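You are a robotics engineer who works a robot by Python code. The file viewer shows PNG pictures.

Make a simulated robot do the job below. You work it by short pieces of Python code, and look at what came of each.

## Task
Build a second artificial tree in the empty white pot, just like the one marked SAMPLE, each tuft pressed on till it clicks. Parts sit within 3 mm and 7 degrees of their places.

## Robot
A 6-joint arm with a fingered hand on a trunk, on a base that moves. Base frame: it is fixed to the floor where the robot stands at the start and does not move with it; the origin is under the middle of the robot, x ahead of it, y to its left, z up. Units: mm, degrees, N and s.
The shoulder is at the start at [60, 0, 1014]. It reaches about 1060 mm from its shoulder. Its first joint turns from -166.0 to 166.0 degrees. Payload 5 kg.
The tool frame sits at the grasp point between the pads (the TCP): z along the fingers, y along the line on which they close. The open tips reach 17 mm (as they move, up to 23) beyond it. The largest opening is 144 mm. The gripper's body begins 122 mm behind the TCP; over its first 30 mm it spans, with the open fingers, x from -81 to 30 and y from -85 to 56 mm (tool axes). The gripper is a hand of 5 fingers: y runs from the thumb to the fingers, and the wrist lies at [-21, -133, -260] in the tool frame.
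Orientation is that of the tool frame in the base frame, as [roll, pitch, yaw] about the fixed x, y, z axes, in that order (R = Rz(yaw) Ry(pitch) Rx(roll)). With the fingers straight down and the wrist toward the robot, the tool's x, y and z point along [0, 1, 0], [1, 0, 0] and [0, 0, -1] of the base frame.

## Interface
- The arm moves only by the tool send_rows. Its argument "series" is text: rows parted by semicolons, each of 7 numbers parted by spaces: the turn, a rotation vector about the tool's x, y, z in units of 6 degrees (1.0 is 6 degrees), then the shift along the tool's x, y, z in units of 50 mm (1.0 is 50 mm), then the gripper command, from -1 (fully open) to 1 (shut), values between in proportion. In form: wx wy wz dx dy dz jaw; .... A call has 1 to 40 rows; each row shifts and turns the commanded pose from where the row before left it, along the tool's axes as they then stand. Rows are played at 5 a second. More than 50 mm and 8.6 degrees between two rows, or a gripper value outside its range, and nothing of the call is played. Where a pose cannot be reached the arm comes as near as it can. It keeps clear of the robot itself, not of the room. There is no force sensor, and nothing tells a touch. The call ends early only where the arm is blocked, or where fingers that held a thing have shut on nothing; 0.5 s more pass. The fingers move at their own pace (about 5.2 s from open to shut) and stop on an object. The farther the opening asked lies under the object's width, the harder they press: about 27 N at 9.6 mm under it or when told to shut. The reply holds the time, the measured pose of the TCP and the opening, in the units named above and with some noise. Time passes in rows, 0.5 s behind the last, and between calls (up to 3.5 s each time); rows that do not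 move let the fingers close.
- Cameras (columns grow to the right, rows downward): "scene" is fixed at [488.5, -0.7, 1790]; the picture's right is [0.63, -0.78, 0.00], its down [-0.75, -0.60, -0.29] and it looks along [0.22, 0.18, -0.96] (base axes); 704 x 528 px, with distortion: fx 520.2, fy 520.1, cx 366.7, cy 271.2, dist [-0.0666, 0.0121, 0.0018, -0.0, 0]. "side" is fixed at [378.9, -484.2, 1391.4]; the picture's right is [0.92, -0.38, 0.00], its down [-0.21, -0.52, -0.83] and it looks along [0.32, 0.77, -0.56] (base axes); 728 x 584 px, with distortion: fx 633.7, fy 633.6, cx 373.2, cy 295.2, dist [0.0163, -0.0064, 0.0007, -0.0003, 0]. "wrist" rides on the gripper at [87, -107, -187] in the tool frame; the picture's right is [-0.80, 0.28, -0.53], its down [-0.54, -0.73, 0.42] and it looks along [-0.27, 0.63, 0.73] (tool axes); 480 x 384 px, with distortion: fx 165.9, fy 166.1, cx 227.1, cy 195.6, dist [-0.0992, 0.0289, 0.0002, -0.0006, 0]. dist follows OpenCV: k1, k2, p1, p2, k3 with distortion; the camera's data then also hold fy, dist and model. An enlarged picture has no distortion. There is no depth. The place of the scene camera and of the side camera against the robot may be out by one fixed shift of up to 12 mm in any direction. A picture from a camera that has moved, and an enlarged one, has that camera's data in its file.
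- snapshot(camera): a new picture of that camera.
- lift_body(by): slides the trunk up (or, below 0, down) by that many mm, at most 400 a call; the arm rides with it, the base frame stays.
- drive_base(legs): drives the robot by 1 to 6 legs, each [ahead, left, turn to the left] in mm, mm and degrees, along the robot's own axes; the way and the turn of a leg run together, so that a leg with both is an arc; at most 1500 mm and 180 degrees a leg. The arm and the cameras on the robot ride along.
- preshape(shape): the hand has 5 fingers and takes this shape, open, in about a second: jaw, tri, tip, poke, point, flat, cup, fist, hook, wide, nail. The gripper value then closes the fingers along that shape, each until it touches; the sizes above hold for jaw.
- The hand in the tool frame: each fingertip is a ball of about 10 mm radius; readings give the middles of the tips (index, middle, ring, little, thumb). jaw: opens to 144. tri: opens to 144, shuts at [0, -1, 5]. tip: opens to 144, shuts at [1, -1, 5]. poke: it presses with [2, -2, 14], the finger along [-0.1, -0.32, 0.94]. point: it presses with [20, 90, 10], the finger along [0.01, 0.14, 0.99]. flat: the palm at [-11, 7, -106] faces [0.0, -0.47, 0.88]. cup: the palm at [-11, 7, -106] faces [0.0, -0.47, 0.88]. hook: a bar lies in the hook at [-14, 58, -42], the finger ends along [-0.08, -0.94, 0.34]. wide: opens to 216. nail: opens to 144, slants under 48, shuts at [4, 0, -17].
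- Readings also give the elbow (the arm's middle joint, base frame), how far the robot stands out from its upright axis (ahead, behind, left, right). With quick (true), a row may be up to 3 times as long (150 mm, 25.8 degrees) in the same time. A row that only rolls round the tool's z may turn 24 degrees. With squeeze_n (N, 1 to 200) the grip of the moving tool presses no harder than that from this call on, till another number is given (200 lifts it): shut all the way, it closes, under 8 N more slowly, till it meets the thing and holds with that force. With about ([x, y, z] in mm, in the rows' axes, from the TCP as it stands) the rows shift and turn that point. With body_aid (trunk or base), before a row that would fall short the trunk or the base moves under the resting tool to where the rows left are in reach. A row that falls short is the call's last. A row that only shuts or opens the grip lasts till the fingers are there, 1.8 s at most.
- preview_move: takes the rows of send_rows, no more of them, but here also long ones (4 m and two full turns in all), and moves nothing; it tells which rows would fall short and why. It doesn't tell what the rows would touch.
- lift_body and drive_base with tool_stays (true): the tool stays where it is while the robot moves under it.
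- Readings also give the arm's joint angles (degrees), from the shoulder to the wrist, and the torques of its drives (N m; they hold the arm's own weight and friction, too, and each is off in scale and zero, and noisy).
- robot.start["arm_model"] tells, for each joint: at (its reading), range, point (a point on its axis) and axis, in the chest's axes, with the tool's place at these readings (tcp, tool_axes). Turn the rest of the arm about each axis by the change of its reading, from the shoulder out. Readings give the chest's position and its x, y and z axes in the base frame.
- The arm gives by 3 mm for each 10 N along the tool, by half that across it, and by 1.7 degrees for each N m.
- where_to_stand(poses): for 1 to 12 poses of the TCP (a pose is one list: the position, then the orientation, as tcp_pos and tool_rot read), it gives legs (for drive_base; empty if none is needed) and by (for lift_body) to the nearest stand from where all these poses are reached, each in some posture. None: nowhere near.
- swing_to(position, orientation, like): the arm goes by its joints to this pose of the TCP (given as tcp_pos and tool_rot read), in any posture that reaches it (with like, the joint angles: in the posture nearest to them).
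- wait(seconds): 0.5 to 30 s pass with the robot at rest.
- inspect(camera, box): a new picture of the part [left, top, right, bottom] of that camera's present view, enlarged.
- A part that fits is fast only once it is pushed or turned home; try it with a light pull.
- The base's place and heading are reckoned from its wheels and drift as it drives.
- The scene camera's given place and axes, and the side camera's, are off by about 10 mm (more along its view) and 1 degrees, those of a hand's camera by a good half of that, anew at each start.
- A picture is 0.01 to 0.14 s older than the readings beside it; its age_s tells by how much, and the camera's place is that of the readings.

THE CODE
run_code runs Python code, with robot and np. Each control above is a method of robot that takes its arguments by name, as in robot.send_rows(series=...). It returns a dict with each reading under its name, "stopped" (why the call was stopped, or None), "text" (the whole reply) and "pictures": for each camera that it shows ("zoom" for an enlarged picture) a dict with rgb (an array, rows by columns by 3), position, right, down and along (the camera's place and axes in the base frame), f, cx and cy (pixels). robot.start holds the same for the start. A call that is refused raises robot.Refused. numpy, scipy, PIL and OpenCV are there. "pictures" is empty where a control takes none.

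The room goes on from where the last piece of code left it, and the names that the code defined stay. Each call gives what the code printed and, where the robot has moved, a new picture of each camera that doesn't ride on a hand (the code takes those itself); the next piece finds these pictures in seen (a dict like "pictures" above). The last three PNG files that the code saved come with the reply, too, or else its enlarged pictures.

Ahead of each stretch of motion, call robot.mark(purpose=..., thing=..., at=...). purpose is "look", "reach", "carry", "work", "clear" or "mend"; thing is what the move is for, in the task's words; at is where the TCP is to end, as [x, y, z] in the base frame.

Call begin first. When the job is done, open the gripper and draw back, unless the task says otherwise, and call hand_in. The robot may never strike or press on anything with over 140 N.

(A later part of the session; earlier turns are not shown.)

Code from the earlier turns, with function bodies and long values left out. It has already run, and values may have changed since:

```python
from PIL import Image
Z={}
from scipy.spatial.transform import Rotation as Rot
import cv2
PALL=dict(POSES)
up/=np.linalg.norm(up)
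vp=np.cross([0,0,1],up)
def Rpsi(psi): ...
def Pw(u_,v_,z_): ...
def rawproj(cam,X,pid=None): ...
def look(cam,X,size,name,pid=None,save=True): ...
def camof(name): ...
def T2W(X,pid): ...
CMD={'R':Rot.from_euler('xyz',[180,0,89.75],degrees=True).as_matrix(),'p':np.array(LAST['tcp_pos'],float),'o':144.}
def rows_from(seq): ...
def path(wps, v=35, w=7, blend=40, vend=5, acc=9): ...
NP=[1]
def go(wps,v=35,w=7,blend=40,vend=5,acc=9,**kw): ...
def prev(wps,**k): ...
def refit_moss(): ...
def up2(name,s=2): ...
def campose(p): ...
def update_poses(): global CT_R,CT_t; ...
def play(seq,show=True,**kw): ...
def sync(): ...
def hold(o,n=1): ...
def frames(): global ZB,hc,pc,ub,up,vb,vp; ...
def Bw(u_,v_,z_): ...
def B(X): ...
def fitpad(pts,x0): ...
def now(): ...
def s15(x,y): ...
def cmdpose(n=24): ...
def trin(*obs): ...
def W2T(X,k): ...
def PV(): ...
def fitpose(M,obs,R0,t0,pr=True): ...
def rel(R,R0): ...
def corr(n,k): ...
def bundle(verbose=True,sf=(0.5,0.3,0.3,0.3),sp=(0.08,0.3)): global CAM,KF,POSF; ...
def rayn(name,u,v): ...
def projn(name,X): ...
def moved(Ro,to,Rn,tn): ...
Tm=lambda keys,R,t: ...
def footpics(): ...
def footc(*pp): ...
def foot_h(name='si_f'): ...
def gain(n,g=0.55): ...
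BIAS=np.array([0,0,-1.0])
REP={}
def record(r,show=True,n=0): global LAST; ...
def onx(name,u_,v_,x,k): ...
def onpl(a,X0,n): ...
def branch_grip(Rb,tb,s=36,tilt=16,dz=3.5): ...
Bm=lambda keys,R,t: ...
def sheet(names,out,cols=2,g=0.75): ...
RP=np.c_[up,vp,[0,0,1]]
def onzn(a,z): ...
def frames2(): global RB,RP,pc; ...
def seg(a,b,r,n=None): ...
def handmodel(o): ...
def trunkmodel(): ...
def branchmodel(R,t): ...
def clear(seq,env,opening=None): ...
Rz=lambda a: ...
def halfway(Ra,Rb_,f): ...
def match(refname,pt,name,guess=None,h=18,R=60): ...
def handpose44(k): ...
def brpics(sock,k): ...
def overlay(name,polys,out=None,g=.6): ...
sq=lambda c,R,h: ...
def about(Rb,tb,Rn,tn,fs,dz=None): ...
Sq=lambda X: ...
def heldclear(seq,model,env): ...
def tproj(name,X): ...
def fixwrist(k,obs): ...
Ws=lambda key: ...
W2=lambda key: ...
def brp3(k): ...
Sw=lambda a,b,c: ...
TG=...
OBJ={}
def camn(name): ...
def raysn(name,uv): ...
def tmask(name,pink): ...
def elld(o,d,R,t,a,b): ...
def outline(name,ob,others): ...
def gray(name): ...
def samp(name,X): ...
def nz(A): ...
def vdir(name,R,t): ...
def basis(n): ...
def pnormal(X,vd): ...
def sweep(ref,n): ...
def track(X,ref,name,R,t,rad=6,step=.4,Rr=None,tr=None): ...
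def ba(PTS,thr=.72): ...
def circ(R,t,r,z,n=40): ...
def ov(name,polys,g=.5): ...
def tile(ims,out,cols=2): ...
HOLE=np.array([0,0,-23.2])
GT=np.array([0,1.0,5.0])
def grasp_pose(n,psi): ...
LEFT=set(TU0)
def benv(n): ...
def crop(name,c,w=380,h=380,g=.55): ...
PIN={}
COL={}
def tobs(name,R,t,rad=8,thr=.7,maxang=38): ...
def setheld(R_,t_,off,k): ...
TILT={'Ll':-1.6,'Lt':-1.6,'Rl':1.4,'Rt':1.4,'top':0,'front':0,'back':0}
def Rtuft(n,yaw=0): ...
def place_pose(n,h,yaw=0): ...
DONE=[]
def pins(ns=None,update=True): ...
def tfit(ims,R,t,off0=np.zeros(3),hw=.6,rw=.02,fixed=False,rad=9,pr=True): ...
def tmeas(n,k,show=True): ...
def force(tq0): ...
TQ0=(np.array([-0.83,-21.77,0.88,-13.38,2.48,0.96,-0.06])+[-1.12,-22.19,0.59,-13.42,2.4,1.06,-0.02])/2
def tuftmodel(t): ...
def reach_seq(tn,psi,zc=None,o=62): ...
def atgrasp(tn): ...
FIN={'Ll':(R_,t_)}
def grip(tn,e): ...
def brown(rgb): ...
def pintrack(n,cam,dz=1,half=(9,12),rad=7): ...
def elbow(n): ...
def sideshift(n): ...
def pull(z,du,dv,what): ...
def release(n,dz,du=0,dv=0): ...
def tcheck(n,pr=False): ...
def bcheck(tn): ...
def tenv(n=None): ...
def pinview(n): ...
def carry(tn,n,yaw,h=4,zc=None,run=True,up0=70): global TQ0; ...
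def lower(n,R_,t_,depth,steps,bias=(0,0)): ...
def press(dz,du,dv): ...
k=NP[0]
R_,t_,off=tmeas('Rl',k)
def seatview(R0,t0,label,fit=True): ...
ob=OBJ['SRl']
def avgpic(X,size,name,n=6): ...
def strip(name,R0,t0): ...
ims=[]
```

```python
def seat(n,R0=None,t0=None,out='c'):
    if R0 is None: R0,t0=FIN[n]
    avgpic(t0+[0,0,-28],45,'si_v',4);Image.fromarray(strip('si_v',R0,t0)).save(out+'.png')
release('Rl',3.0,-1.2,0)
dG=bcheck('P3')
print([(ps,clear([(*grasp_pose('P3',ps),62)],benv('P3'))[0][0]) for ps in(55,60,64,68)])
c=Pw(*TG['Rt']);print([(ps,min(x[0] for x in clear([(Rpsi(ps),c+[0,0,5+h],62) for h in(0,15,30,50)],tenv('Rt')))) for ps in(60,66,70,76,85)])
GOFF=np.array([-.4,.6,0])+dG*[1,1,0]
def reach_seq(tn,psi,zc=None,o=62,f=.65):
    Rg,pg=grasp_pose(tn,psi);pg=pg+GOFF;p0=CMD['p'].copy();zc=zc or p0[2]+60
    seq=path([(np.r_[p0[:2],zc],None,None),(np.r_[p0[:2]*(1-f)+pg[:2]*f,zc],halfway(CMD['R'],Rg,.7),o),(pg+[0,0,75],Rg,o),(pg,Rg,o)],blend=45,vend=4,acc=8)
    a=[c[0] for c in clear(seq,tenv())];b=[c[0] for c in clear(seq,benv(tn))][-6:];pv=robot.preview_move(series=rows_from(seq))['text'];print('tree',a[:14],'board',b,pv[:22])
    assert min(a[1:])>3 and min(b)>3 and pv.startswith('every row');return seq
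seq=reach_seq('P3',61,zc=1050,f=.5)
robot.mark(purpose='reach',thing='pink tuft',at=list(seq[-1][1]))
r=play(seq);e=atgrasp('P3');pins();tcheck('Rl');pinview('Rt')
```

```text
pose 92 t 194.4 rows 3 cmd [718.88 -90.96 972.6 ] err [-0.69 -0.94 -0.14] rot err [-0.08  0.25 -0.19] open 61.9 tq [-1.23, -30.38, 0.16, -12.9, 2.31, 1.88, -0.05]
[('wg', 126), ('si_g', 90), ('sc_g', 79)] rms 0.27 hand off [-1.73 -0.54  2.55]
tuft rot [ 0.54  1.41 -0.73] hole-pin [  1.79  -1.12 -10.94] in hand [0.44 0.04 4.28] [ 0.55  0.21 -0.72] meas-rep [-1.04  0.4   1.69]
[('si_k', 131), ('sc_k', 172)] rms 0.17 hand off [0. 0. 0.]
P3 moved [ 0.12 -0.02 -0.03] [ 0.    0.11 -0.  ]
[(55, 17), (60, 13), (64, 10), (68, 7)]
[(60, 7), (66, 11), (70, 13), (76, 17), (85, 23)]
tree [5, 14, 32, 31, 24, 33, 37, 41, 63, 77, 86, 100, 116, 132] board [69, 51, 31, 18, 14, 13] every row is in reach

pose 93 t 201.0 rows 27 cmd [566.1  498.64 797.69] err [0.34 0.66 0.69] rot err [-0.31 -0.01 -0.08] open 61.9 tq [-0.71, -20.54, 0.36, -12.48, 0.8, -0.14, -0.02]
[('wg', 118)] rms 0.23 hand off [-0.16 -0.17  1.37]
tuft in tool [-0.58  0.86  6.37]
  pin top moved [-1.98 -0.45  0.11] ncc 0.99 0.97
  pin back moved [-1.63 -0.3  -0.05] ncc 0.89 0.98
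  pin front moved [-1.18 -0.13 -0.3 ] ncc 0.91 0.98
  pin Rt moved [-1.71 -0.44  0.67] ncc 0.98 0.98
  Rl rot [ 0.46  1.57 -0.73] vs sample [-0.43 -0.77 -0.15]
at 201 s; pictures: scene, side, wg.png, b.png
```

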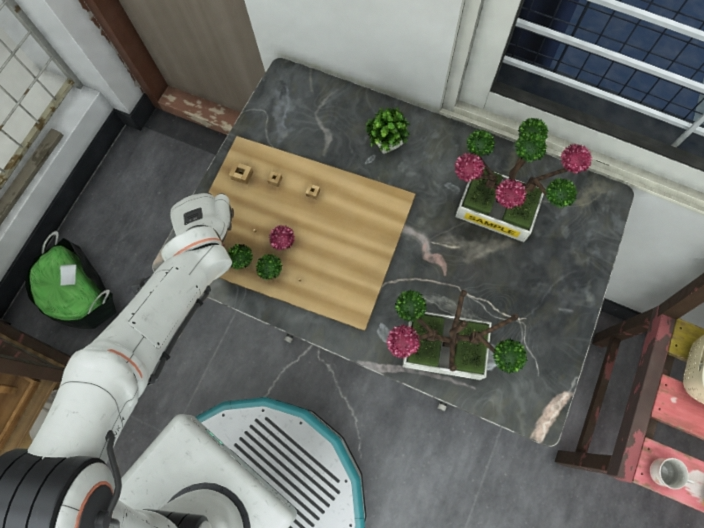

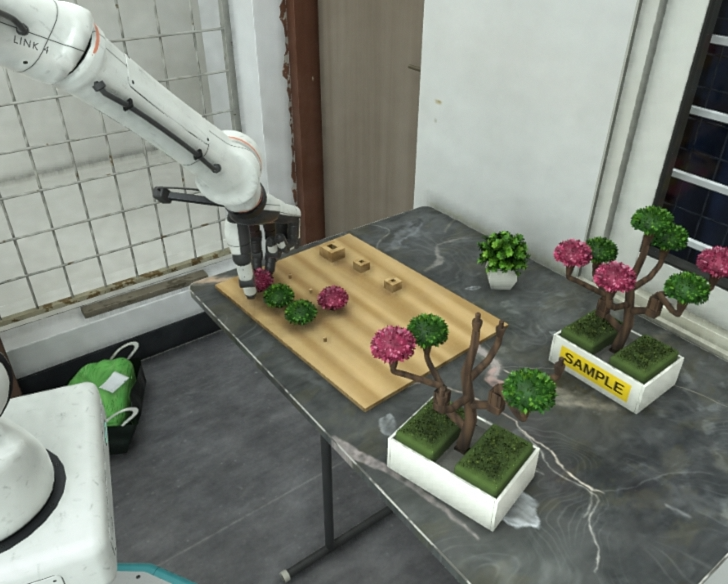

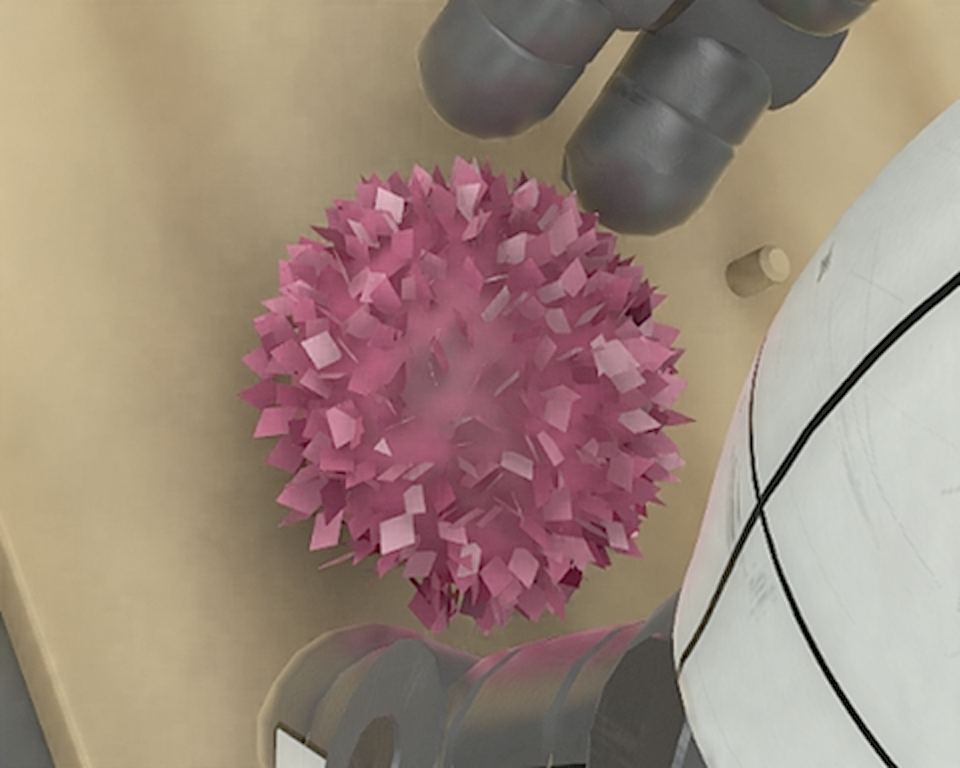

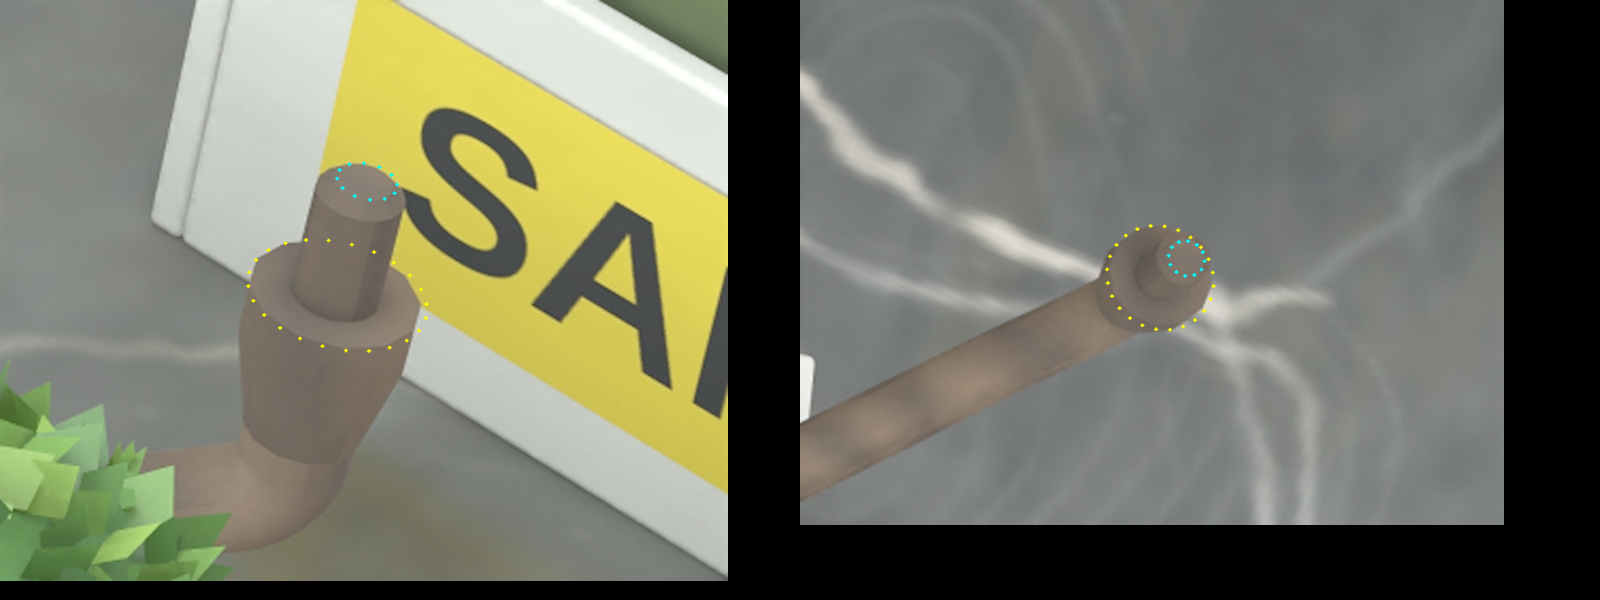

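```python
PIN['Rt']=PIN['Rt']-up*.3;COL['Rt']=COL['Rt']-up*.2;TILT['Rt']=1.7
grip('P3',e)
POFS=np.array([-.2,-.3,2.6])
R_,t_,off=carry('P3','Rt',0,h=3.2,zc=1068)
```

```text
pose 94 t 202.4 rows 2 cmd [566.88 498.08 796.35] err [ 0.07 -0.16  0.01] rot err [-0.31  0.   -0.15] open 46.7 tq [-1.61, -20.82, 0.49, -12.92, 0.93, -0.19, 0.02]
[('wg', 109), ('si_g', 35)] rms 0.2 hand off [-0.28  0.49  1.16]
rot [-0.3   0.05  1.3 ] moved [ 0.1   0.83 -0.32] in hand [0.27 1.23 5.15]
hand 21 [53, 68, 70, 56, 39, 27, 22, 21, 21] tuft 25 [50, 58, 71, 57, 41, 30, 26, 25, 25] psi 70.5
pose 95 t 209.1 rows 29 cmd [ 777.02  -64.   1002.09] err [-0.94 -0.15 -0.47] rot err [-0.09  0.09  0.27] open 46.4 tq [-1.01, -33.21, 0.68, -12.48, 2.5, 1.65, -0.04]
[('wg', 100), ('si_g', 47), ('sc_g', 87)] rms 0.26 hand off [-1.08 -1.45  1.21]
tuft rot [-0.16  2.28 -0.16] hole-pin [ 0.03 -1.49  1.59] in hand [0.63 1.42 5.39] [-0.16  0.58 -0.16] meas-rep [-0.14 -1.31  0.68]
at 209 s; pictures: scene, side, a.png, wg.png
```

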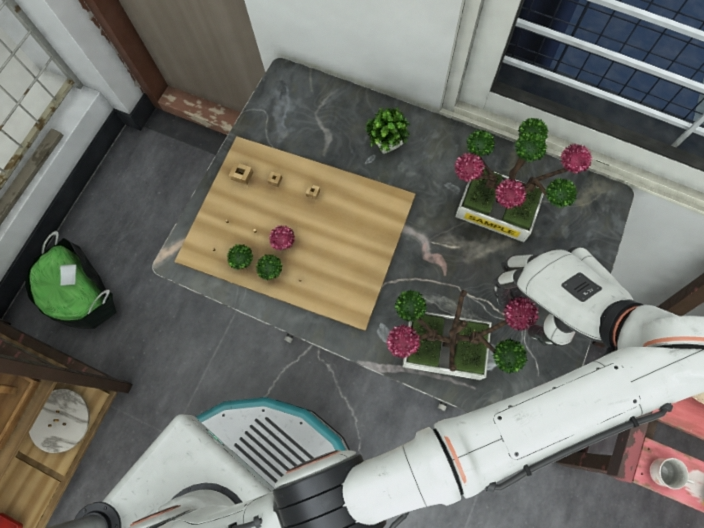

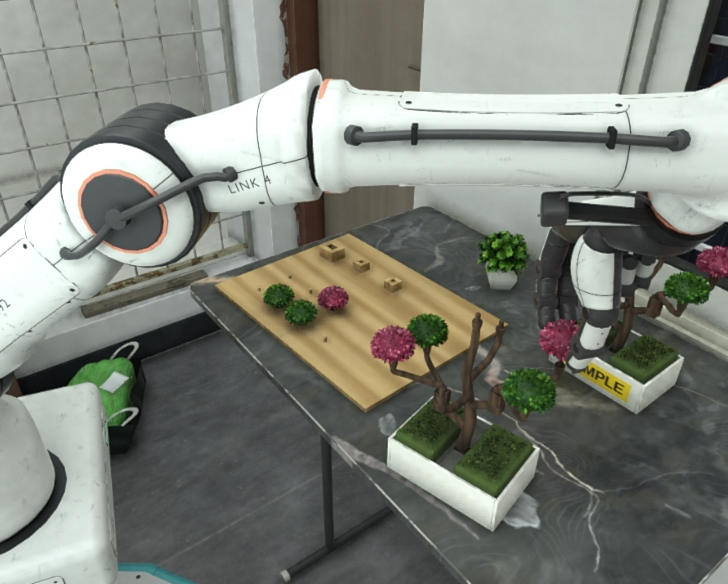

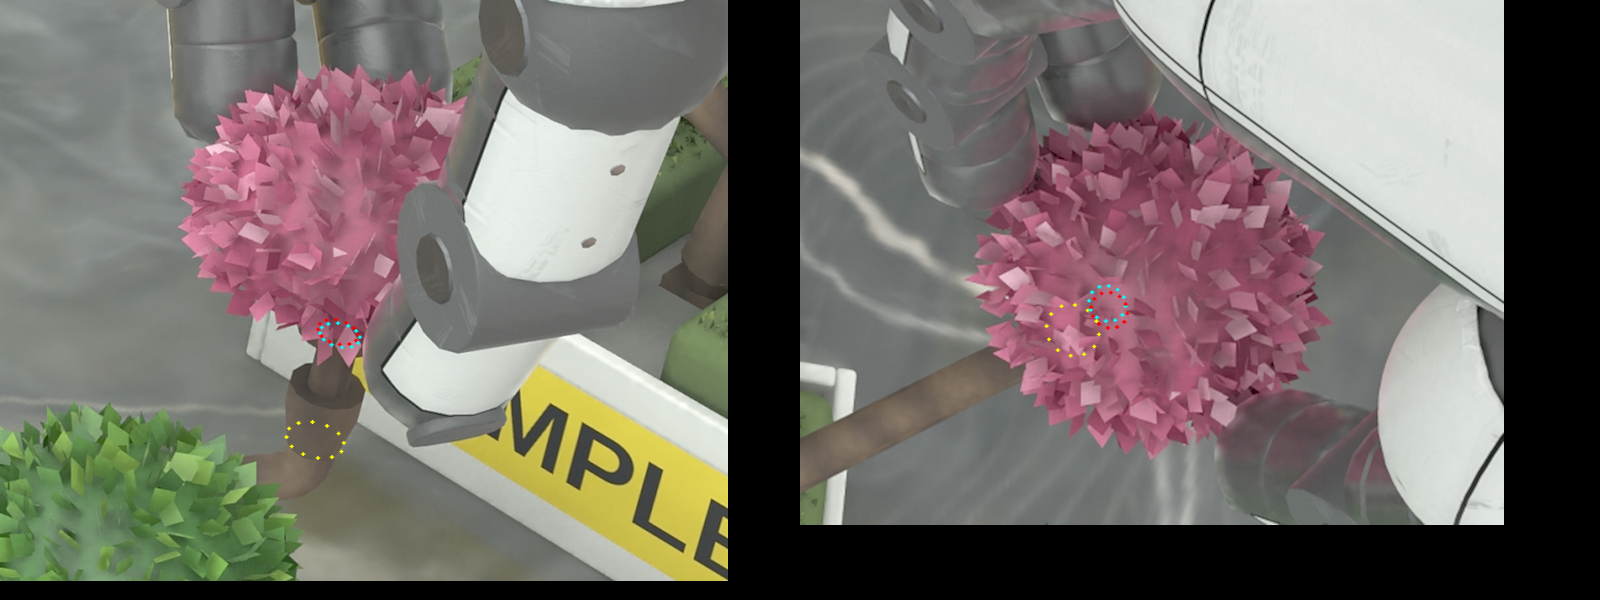

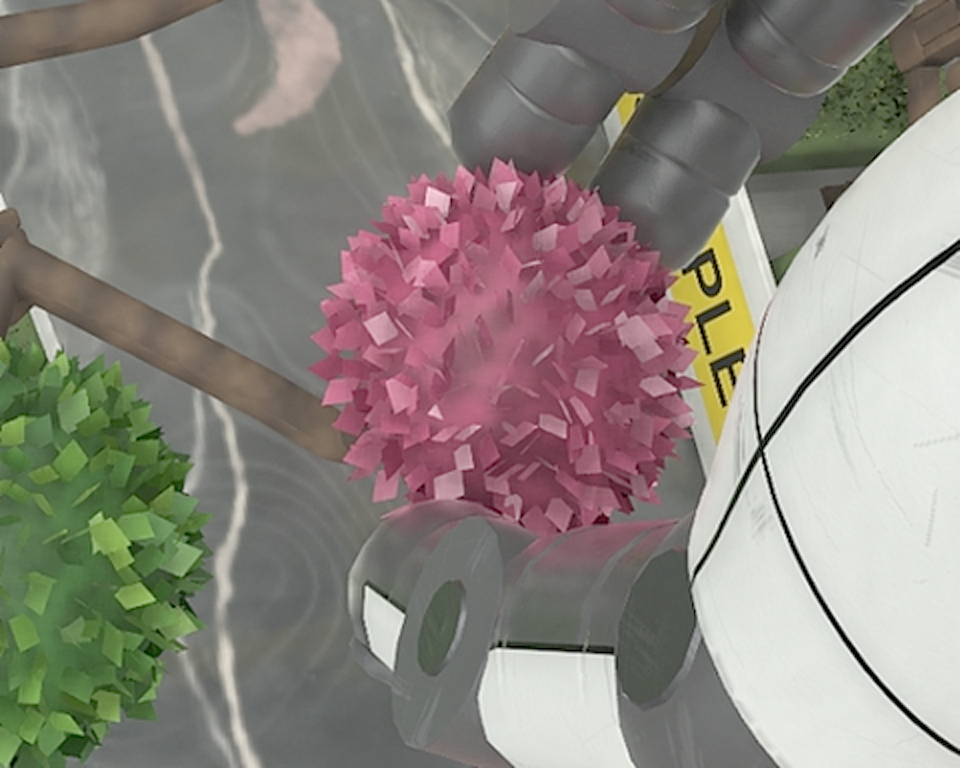

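```python
tcheck('Rl')
seq=lower('Rt',R_,t_,4,[0,.15,.35,.57,.8,1,1],(.3,.5))
robot.mark(purpose='work',thing='press pink tuft onto its pin',at=list(seq[-1][1]+[0,0,-9]))
r=play(seq);k=NP[0];R_,t_,off=tmeas('Rt',k);elbow('Rt');pins(['top'],False);print(force(TQ0));tcheck('Rl')
```

```text
Rl rot [ 0.3   1.56 -0.8 ] vs sample [-0.41 -0.76 -0.18]
pose 96 t 210.7 rows 7 cmd [778.83 -63.16 996.5 ] err [ 0.52 -1.75  0.97] rot err [-0.25  0.09  0.26] open 46.4 tq [-1.0, -33.19, 0.28, -12.17, 2.53, 1.69, -0.07]
[('wg', 102), ('si_g', 46), ('sc_g', 89)] rms 0.26 hand off [-0.58 -0.92  2.75]
tuft rot [-0.07  2.21 -0.1 ] hole-pin [-0.02  1.25 -2.41] in hand [0.62 1.43 5.35] [-0.07  0.51 -0.1 ] meas-rep [-1.1   0.83  0.78]
  elbow right 3.3 up 0.4 ncc 0.83
  pin top moved [ 3.02  0.34 -0.03] ncc 0.98 0.97
(array([0.29, 0.08, 0.21]), array([ 0.1 , -0.1 ,  0.18,  0.03, -0.01, -0.04]))
  Rl rot [-0.4   2.83 -1.  ] vs sample [ 3.97  0.09 -1.79]
at 211 s; pictures: scene, side, a.png, wg.png
```

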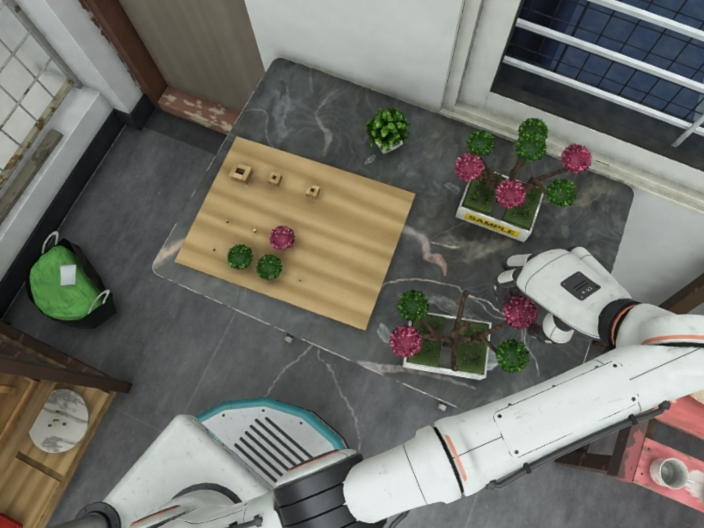

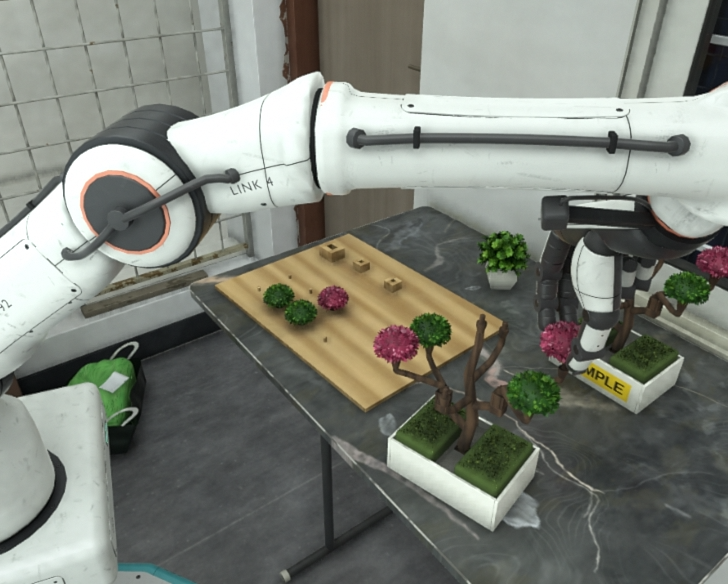

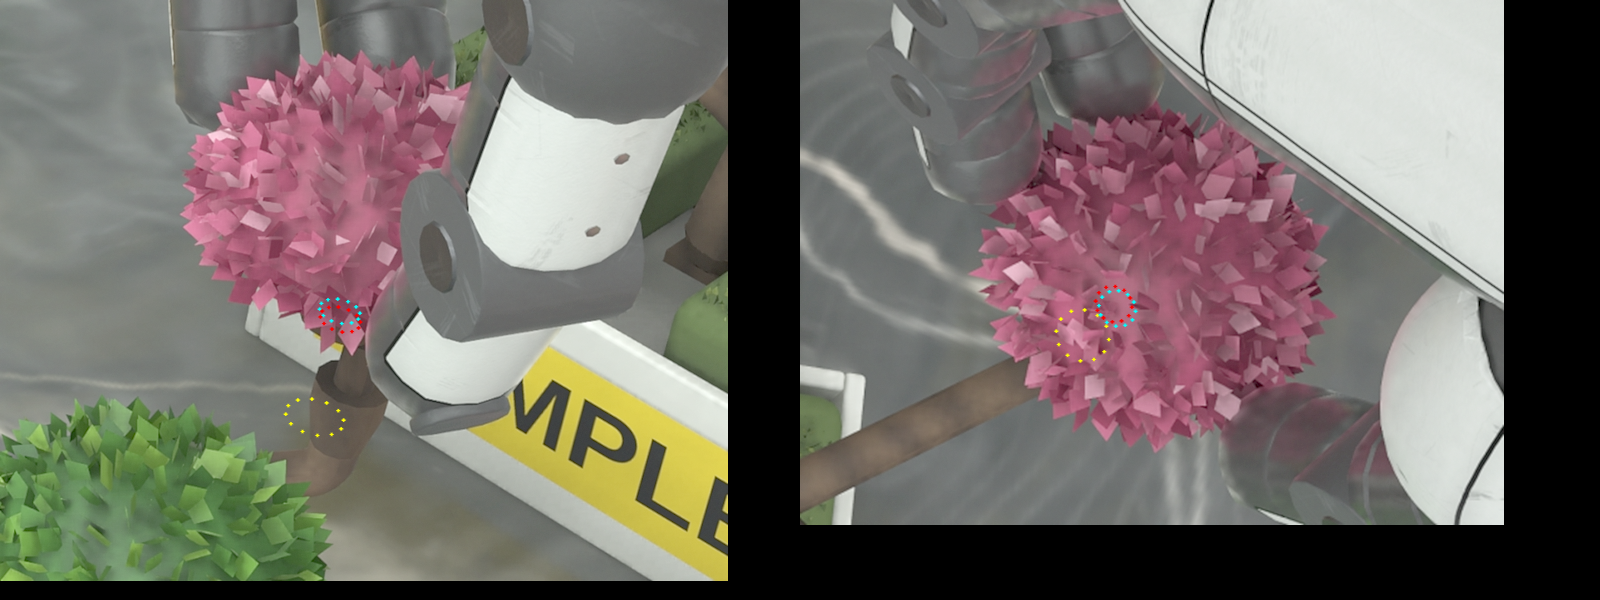

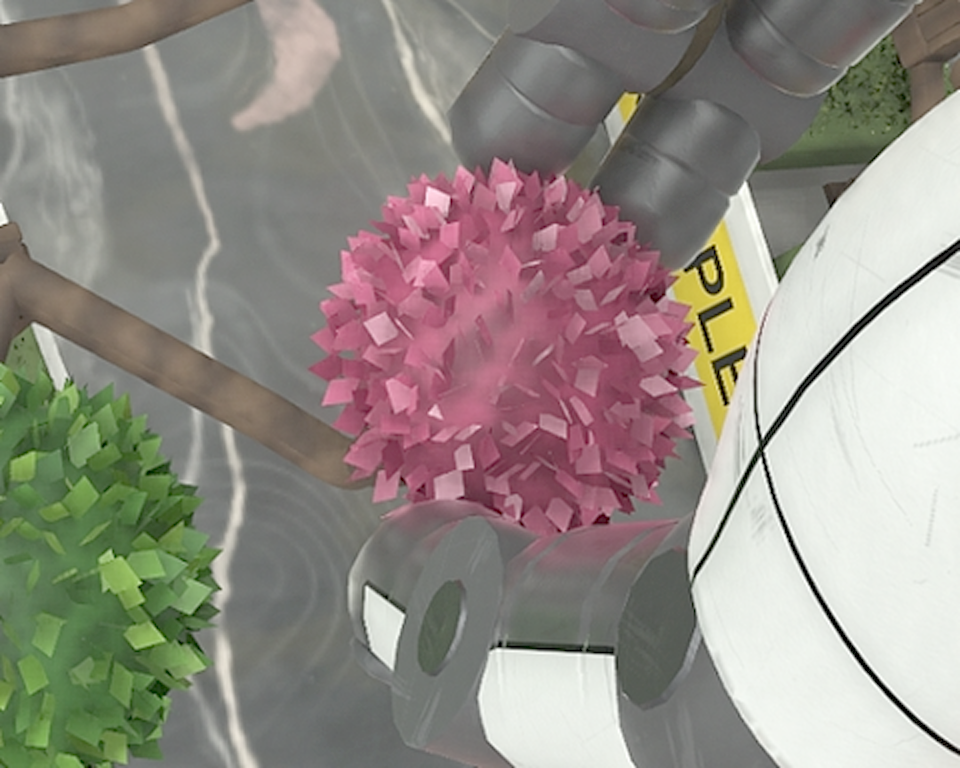

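```python
Ra=RP@Rot.from_rotvec(np.radians([.38,1.565,-.77])).as_matrix();ta=Pw(*(Sq(OBJ['SRl']['t'])+[-.42,-.765,-.165]))
PREL=Ra.T@(PIN['Rt']-ta)
def pinnow(): return FIN['Rl'][0]@PREL+FIN['Rl'][1]
h=R_@HOLE+t_;e_=RP.T@(h-pinnow());print('pin moved',RP.T@(pinnow()-PIN['Rt']),'hole-pin',e_)
p0=CMD['p'].copy();du,dv=-e_[0]+.7,-e_[1]+.1
robot.mark(purpose='mend',thing='pink tuft, hole over its pin',at=list(p0+up*du+vp*dv+[0,0,-2.5]))
r=play([(CMD['R'],p0+up*du*f+vp*dv*min(1,2*f)+[0,0,z],30) for f,z in[(.3,0),(.6,-.3),(.85,-.8),(1,-1.6),(1,-2.5),(1,-2.5)]]);k=NP[0];R_,t_,off=tmeas('Rt',k);pins(['top'],False);print(force(TQ0));tcheck('Rl');print('hole-pin',RP.T@(R_@HOLE+t_-pinnow()))
```

```text
pin moved [ 4.69  0.87 -2.62] hole-pin [-4.7   0.38  0.21]
pose 97 t 212.0 rows 6 cmd [781.23 -68.01 994.  ] err [ 0.78 -1.69 -0.73] rot err [-0.18 -0.02  0.27] open 46.0 tq [-1.05, -34.13, 0.5, -12.6, 2.47, 1.56, -0.12]
[('wg', 103), ('si_g', 48), ('sc_g', 88)] rms 0.25 hand off [-0.79 -1.82  1.09]
tuft rot [-0.23  2.58 -0.21] hole-pin [ 5.82  0.23 -6.58] in hand [0.73 1.46 5.36] [-0.23  0.88 -0.22] meas-rep [-1.57 -0.12  0.82]
  pin top moved [4.2  0.27 0.03] ncc 0.98 0.96
(array([-0.53,  0.04, -0.82]), array([-0.3 , -0.4 ,  0.26, -0.06, -0.05, -0.07]))
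  Rl rot [-0.66  3.08 -1.27] vs sample [ 4.75  0.06 -1.95]
hole-pin [ 0.05 -0.58 -3.48]
at 212 s; pictures: scene, side, a.png, wg.png
```

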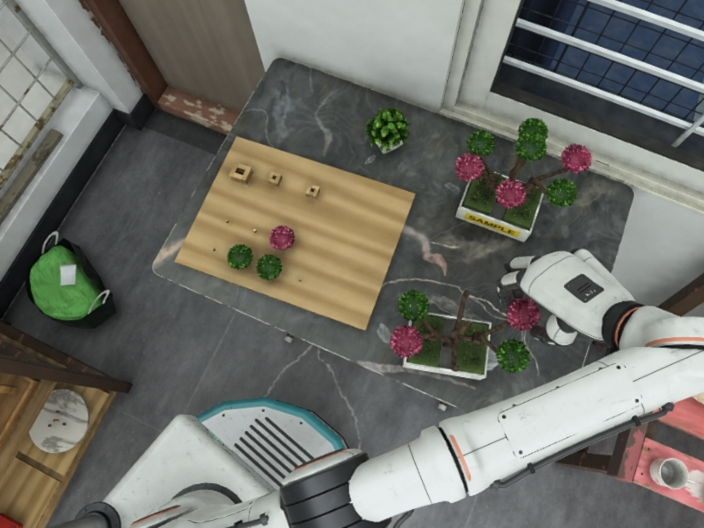

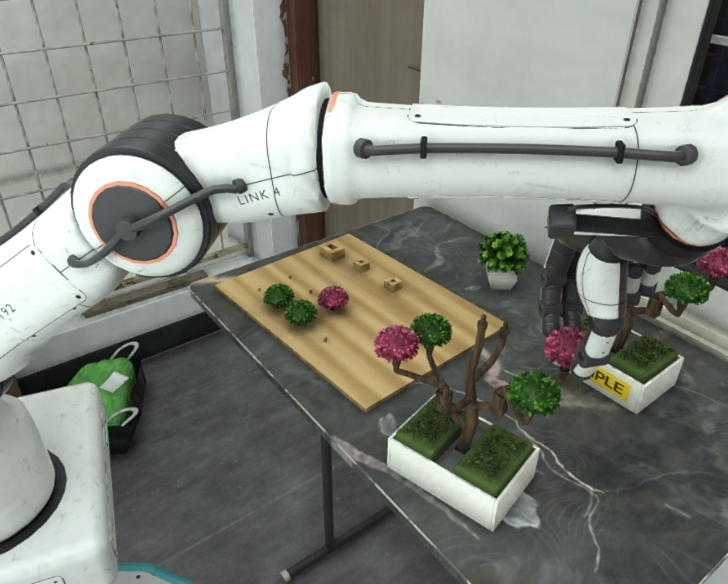

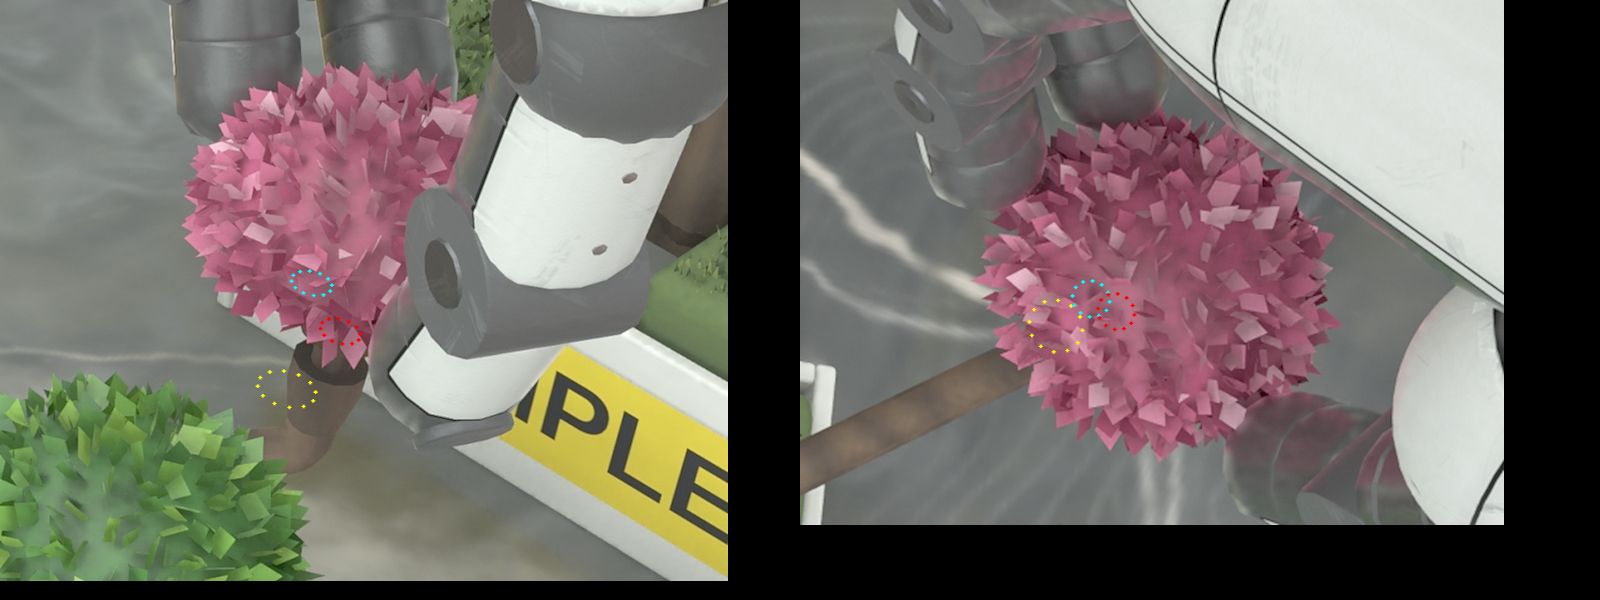

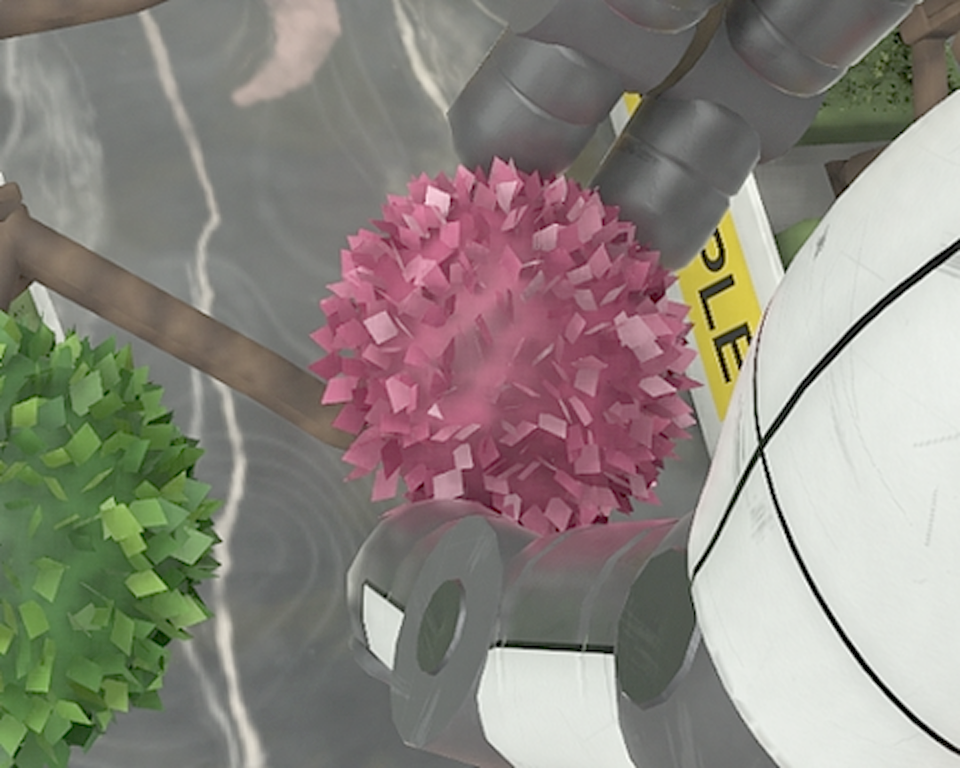

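```python
robot.mark(purpose='work',thing='press pink tuft onto its pin',at=list(CMD['p']+[0,0,-8]))
r=press(14.5,-.2,1.8);k=NP[0];R_,t_,off=tmeas('Rt',k,False);pins(['top'],False);F=force(TQ0);print(F);tcheck('Rl');e_=RP.T@(R_@HOLE+t_-pinnow());print('hole-pin',e_)
if F[0][2]>8 and e_[2]<-9.8:
    r=pull(992.6,-3.6,-1.6,'pink');k=NP[0];R_,t_,off=tmeas('Rt',k);pins(['top'],False);print(force(TQ0));FIN['Rl']=(FIN['Rl'][0],FIN['Rl'][1]-up*3.5+[0,0,3]);tcheck('Rl');print('hole-pin',RP.T@(R_@HOLE+t_-pinnow()));seat('Rt',R_,t_)
```

```text
pose 98 t 213.7 rows 8 cmd [782.7  -66.96 979.5 ] err [ 0.57 -1.48  5.92] rot err [-0.35 -0.13  0.15] open 45.8 tq [-2.24, -25.4, 0.45, -8.11, 0.98, 1.18, -0.01]
[('wg', 106), ('si_g', 46), ('sc_g', 87)] rms 0.25 hand off [-1.05 -1.39  7.27]
tuft rot [-1.35  3.25  0.5 ] hole-pin [  5.64   2.07 -14.3 ] in hand [-0.2   1.35  4.76] [-1.35  1.55  0.48] meas-rep [-1.62  0.09  0.35]
  pin top moved [4.76 1.05 0.03] ncc 0.98 0.96
(array([ 2.99,  1.01, 11.84]), array([-0.39,  0.29, -0.56, -0.14,  0.06,  0.03]))
  Rl rot [-1.85  3.63 -0.76] vs sample [ 5.94  2.17 -1.89]
hole-pin [-0.69 -0.91 -9.87]
pose 99 t 214.8 rows 5 cmd [779.54 -64.6  992.6 ] err [ 0.07 -0.97  0.01] rot err [-0.41  0.04  0.27] open 45.7 tq [-1.52, -33.15, 0.54, -13.0, 2.51, 1.88, -0.08]
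[('wg', 105), ('si_g', 53), ('sc_g', 87)] rms 0.26 hand off [-0.65 -0.41  1.98]
tuft rot [-0.08  2.07 -0.54] hole-pin [ 1.14  1.38 -7.34] in hand [0.63 1.47 5.6 ] [-0.07  0.37 -0.54] meas-rep [-0.72  0.56  0.97]
  pin top moved [-0.67  3.93  0.2 ] ncc 0.99 0.97
(array([ 0.47, -0.06, -0.34]), array([-0.27,  0.28, -0.47, -0.11,  0.08, -0.07]))
  Rl rot [ 0.21  1.64 -1.7 ] vs sample [-0.01  1.2   2.63]
hole-pin [-0.36 -0.51 -9.92]
at 215 s; pictures: scene, side, a.png, wg.png, c.png
```

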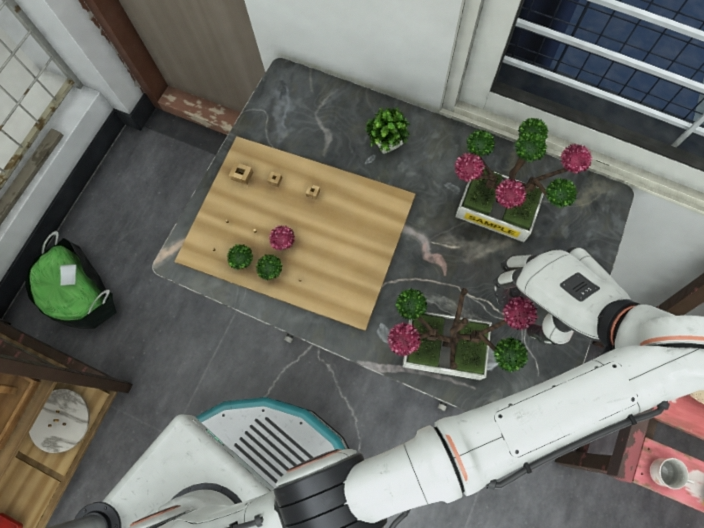

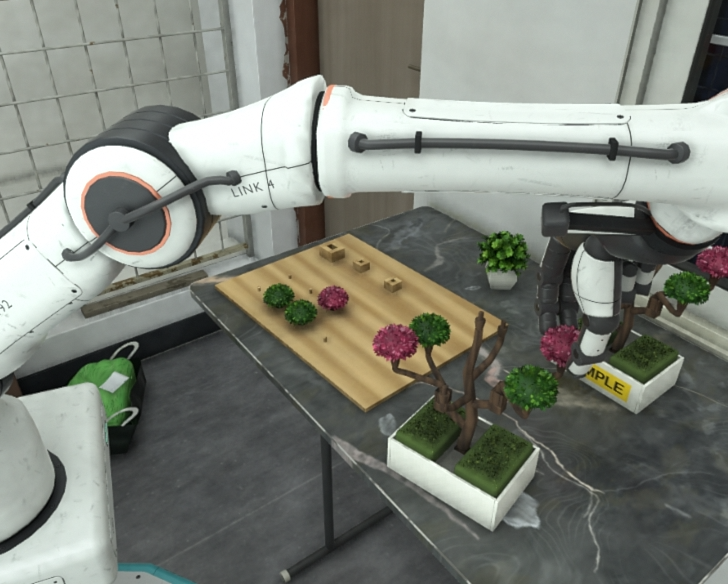

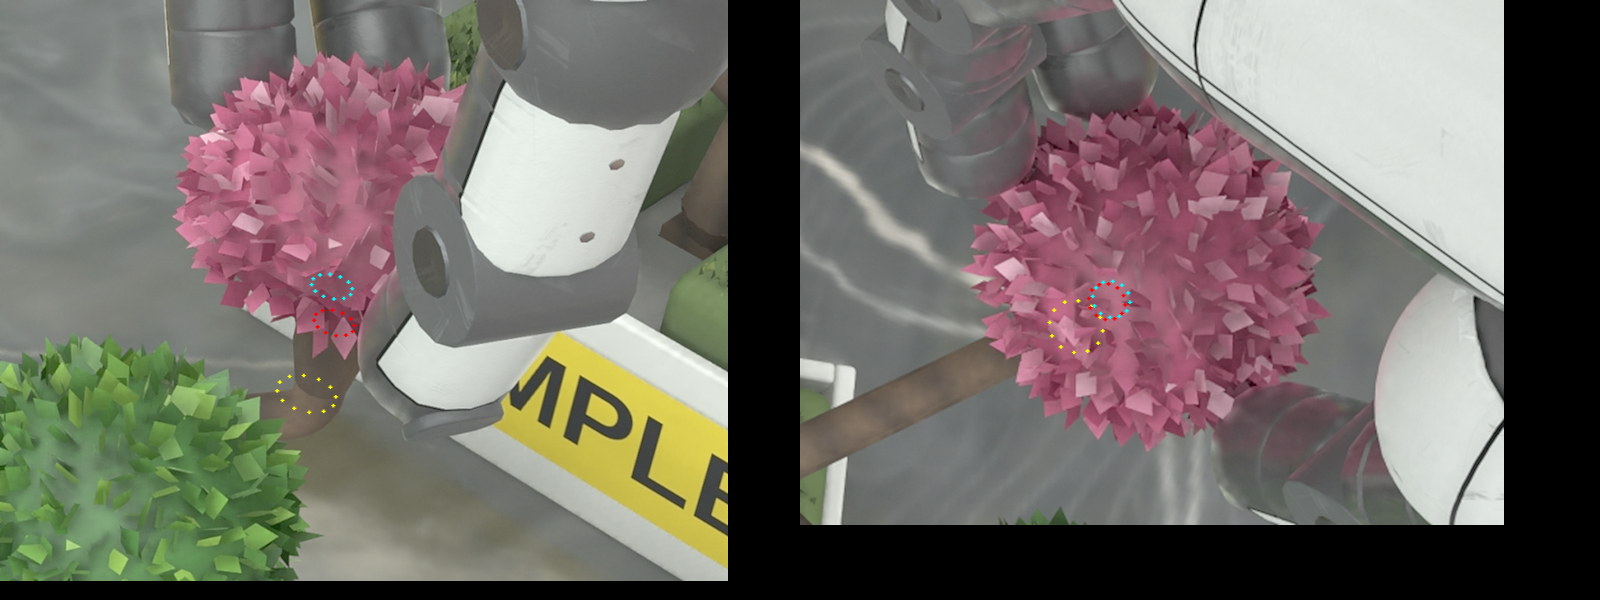

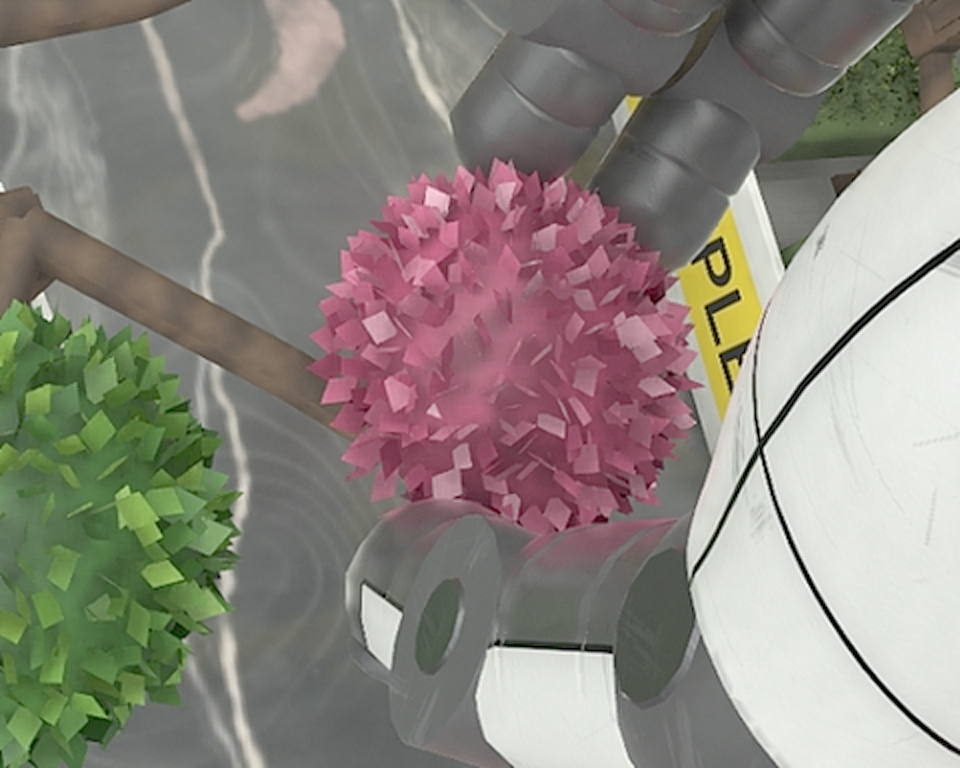

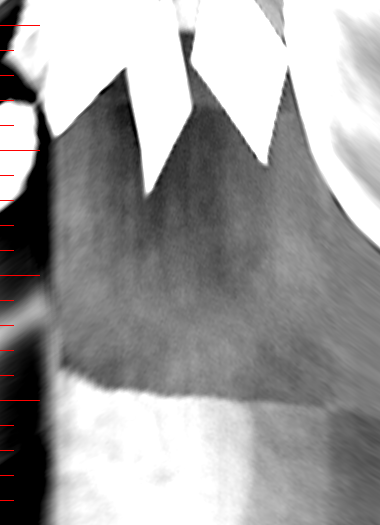

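```python
release('Rt',3.6,.3,-1.2)
dG=bcheck('G2')
print([(ps,clear([(*grasp_pose('G2',ps),62)],benv('G2'))[0][0]) for ps in(55,60,64,68)])
c=Pw(*TG['back']);print([(ps,min(x[0] for x in clear([(Rpsi(ps),c+[0,0,5+h],62) for h in(-3,15,30,50)],tenv('back')))) for ps in(60,66,70,76,85)])
for m in('G2','G3','P2'): OBJ[m]['t0']=OBJ[m]['t'].copy()
BT={m:OBJ[m]['t']+dG for m in LEFT}
def grasp_pose(n,psi): R=Rpsi(psi);return R,BT[n]-R@GT-BIAS
def atgrasp(tn):
    k=NP[0];look('wrist',T2W(GT,k),110,'wg',k,save=False);up2('wg');gain('wg',.6)
    R_,t_,off=tfit(['wg'],OBJ[tn]['R'],BT[tn],REP[k][1]-PALL[k][1]+[-.5,0,-.2],fixed=True);e=W2T(t_-off,k);print('tuft in tool',e);return e
def grip(tn,e):
    d=(e-[.6,1,4.7])*.8;d=CMD['R']@d if np.linalg.norm(d)>.6 else np.zeros(3)
    seq=([(CMD['R'],CMD['p']+d,56)] if d.any() else [])+[(CMD['R'],CMD['p']+d,30)]
    r=play(seq,squeeze_n=18);k=NP[0];assert 43<r['opening']<51
    look('wrist',T2W(GT,k),110,'wg',k,save=False);up2('wg');look('side',BT[tn],110,'si_g',save=False);look('scene',BT[tn],110,'sc_g',save=False)
    R_,t_,off=tfit(['wg','si_g','sc_g'],OBJ[tn]['R'],BT[tn]);print('rot',rel(R_,OBJ[tn]['R']),'moved',t_-BT[tn],'in hand',W2T(t_-off,k));setheld(R_,t_,off,k);LEFT.discard(tn)
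GOFF=np.array([0,.3,-.7])
seq=reach_seq('G2',62,zc=1050,f=.5)
robot.mark(purpose='reach',thing='green tuft',at=list(seq[-1][1]))
r=play(seq);e=atgrasp('G2');pins();[tcheck(n) for n in DONE];pinview('back')
```

```text
pose 100 t 216.7 rows 3 cmd [778.64 -65.45 989.  ] err [-0.11 -0.77  1.  ] rot err [-0.31  0.12  0.2 ] open 62.0 tq [-1.15, -33.18, 0.53, -12.64, 2.47, 1.74, -0.04]
[('wg', 118), ('si_g', 67), ('sc_g', 92)] rms 0.26 hand off [-0.66 -0.4   2.88]
tuft rot [0.13 2.45 0.25] hole-pin [  1.78  -0.45 -10.24] in hand [0.7  0.59 5.79] [0.13 0.75 0.25] meas-rep [-0.55  0.37  0.88]
[('si_k', 137), ('sc_k', 178)] rms 0.17 hand off [0. 0. 0.]
G2 moved [-0.1  -0.75  0.  ] [0.03 0.1  0.11]
[(55, 17), (60, 13), (64, 10), (68, 7)]
[(60, 12), (66, 17), (70, 20), (76, 21), (85, 17)]
tree [6, 14, 28, 37, 40, 35, 28, 45, 73, 91, 97, 102, 109, 122] board [68, 49, 30, 16, 12, 11] every row is in reach

pose 101 t 222.9 rows 25 cmd [587.2  435.11 797.04] err [-0.77 -1.45 -0.76] rot err [-0.4   0.13 -0.13] open 62.0 tq [-1.95, -20.66, 0.57, -11.7, 1.06, 0.24, 0.01]
[('wg', 121)] rms 0.25 hand off [-0.94 -1.65 -0.01]
tuft in tool [-0.19  2.63  4.29]
  pin top moved [-0.09 -0.43  0.  ] ncc 0.99 0.99
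  pin back moved [-0.01 -0.44 -0.06] ncc 0.98 0.99
  pin front moved [-0.12 -0.41  0.06] ncc 0.96 0.99
  Ll rot [-0.04 -1.97  4.33] vs sample [-1.34  0.83 -1.16]
  Lt rot [-0.05 -1.74  2.5 ] vs sample [-2.55  0.69 -0.86]
  Rl rot [ 0.43  2.45 -0.86] vs sample [ 1.45 -0.77 -0.3 ]
  Rt rot [0.26 2.49 0.5 ] vs sample [ 2.7  -0.78 -0.62]
at 223 s; pictures: scene, side, wg.png, b.png
```

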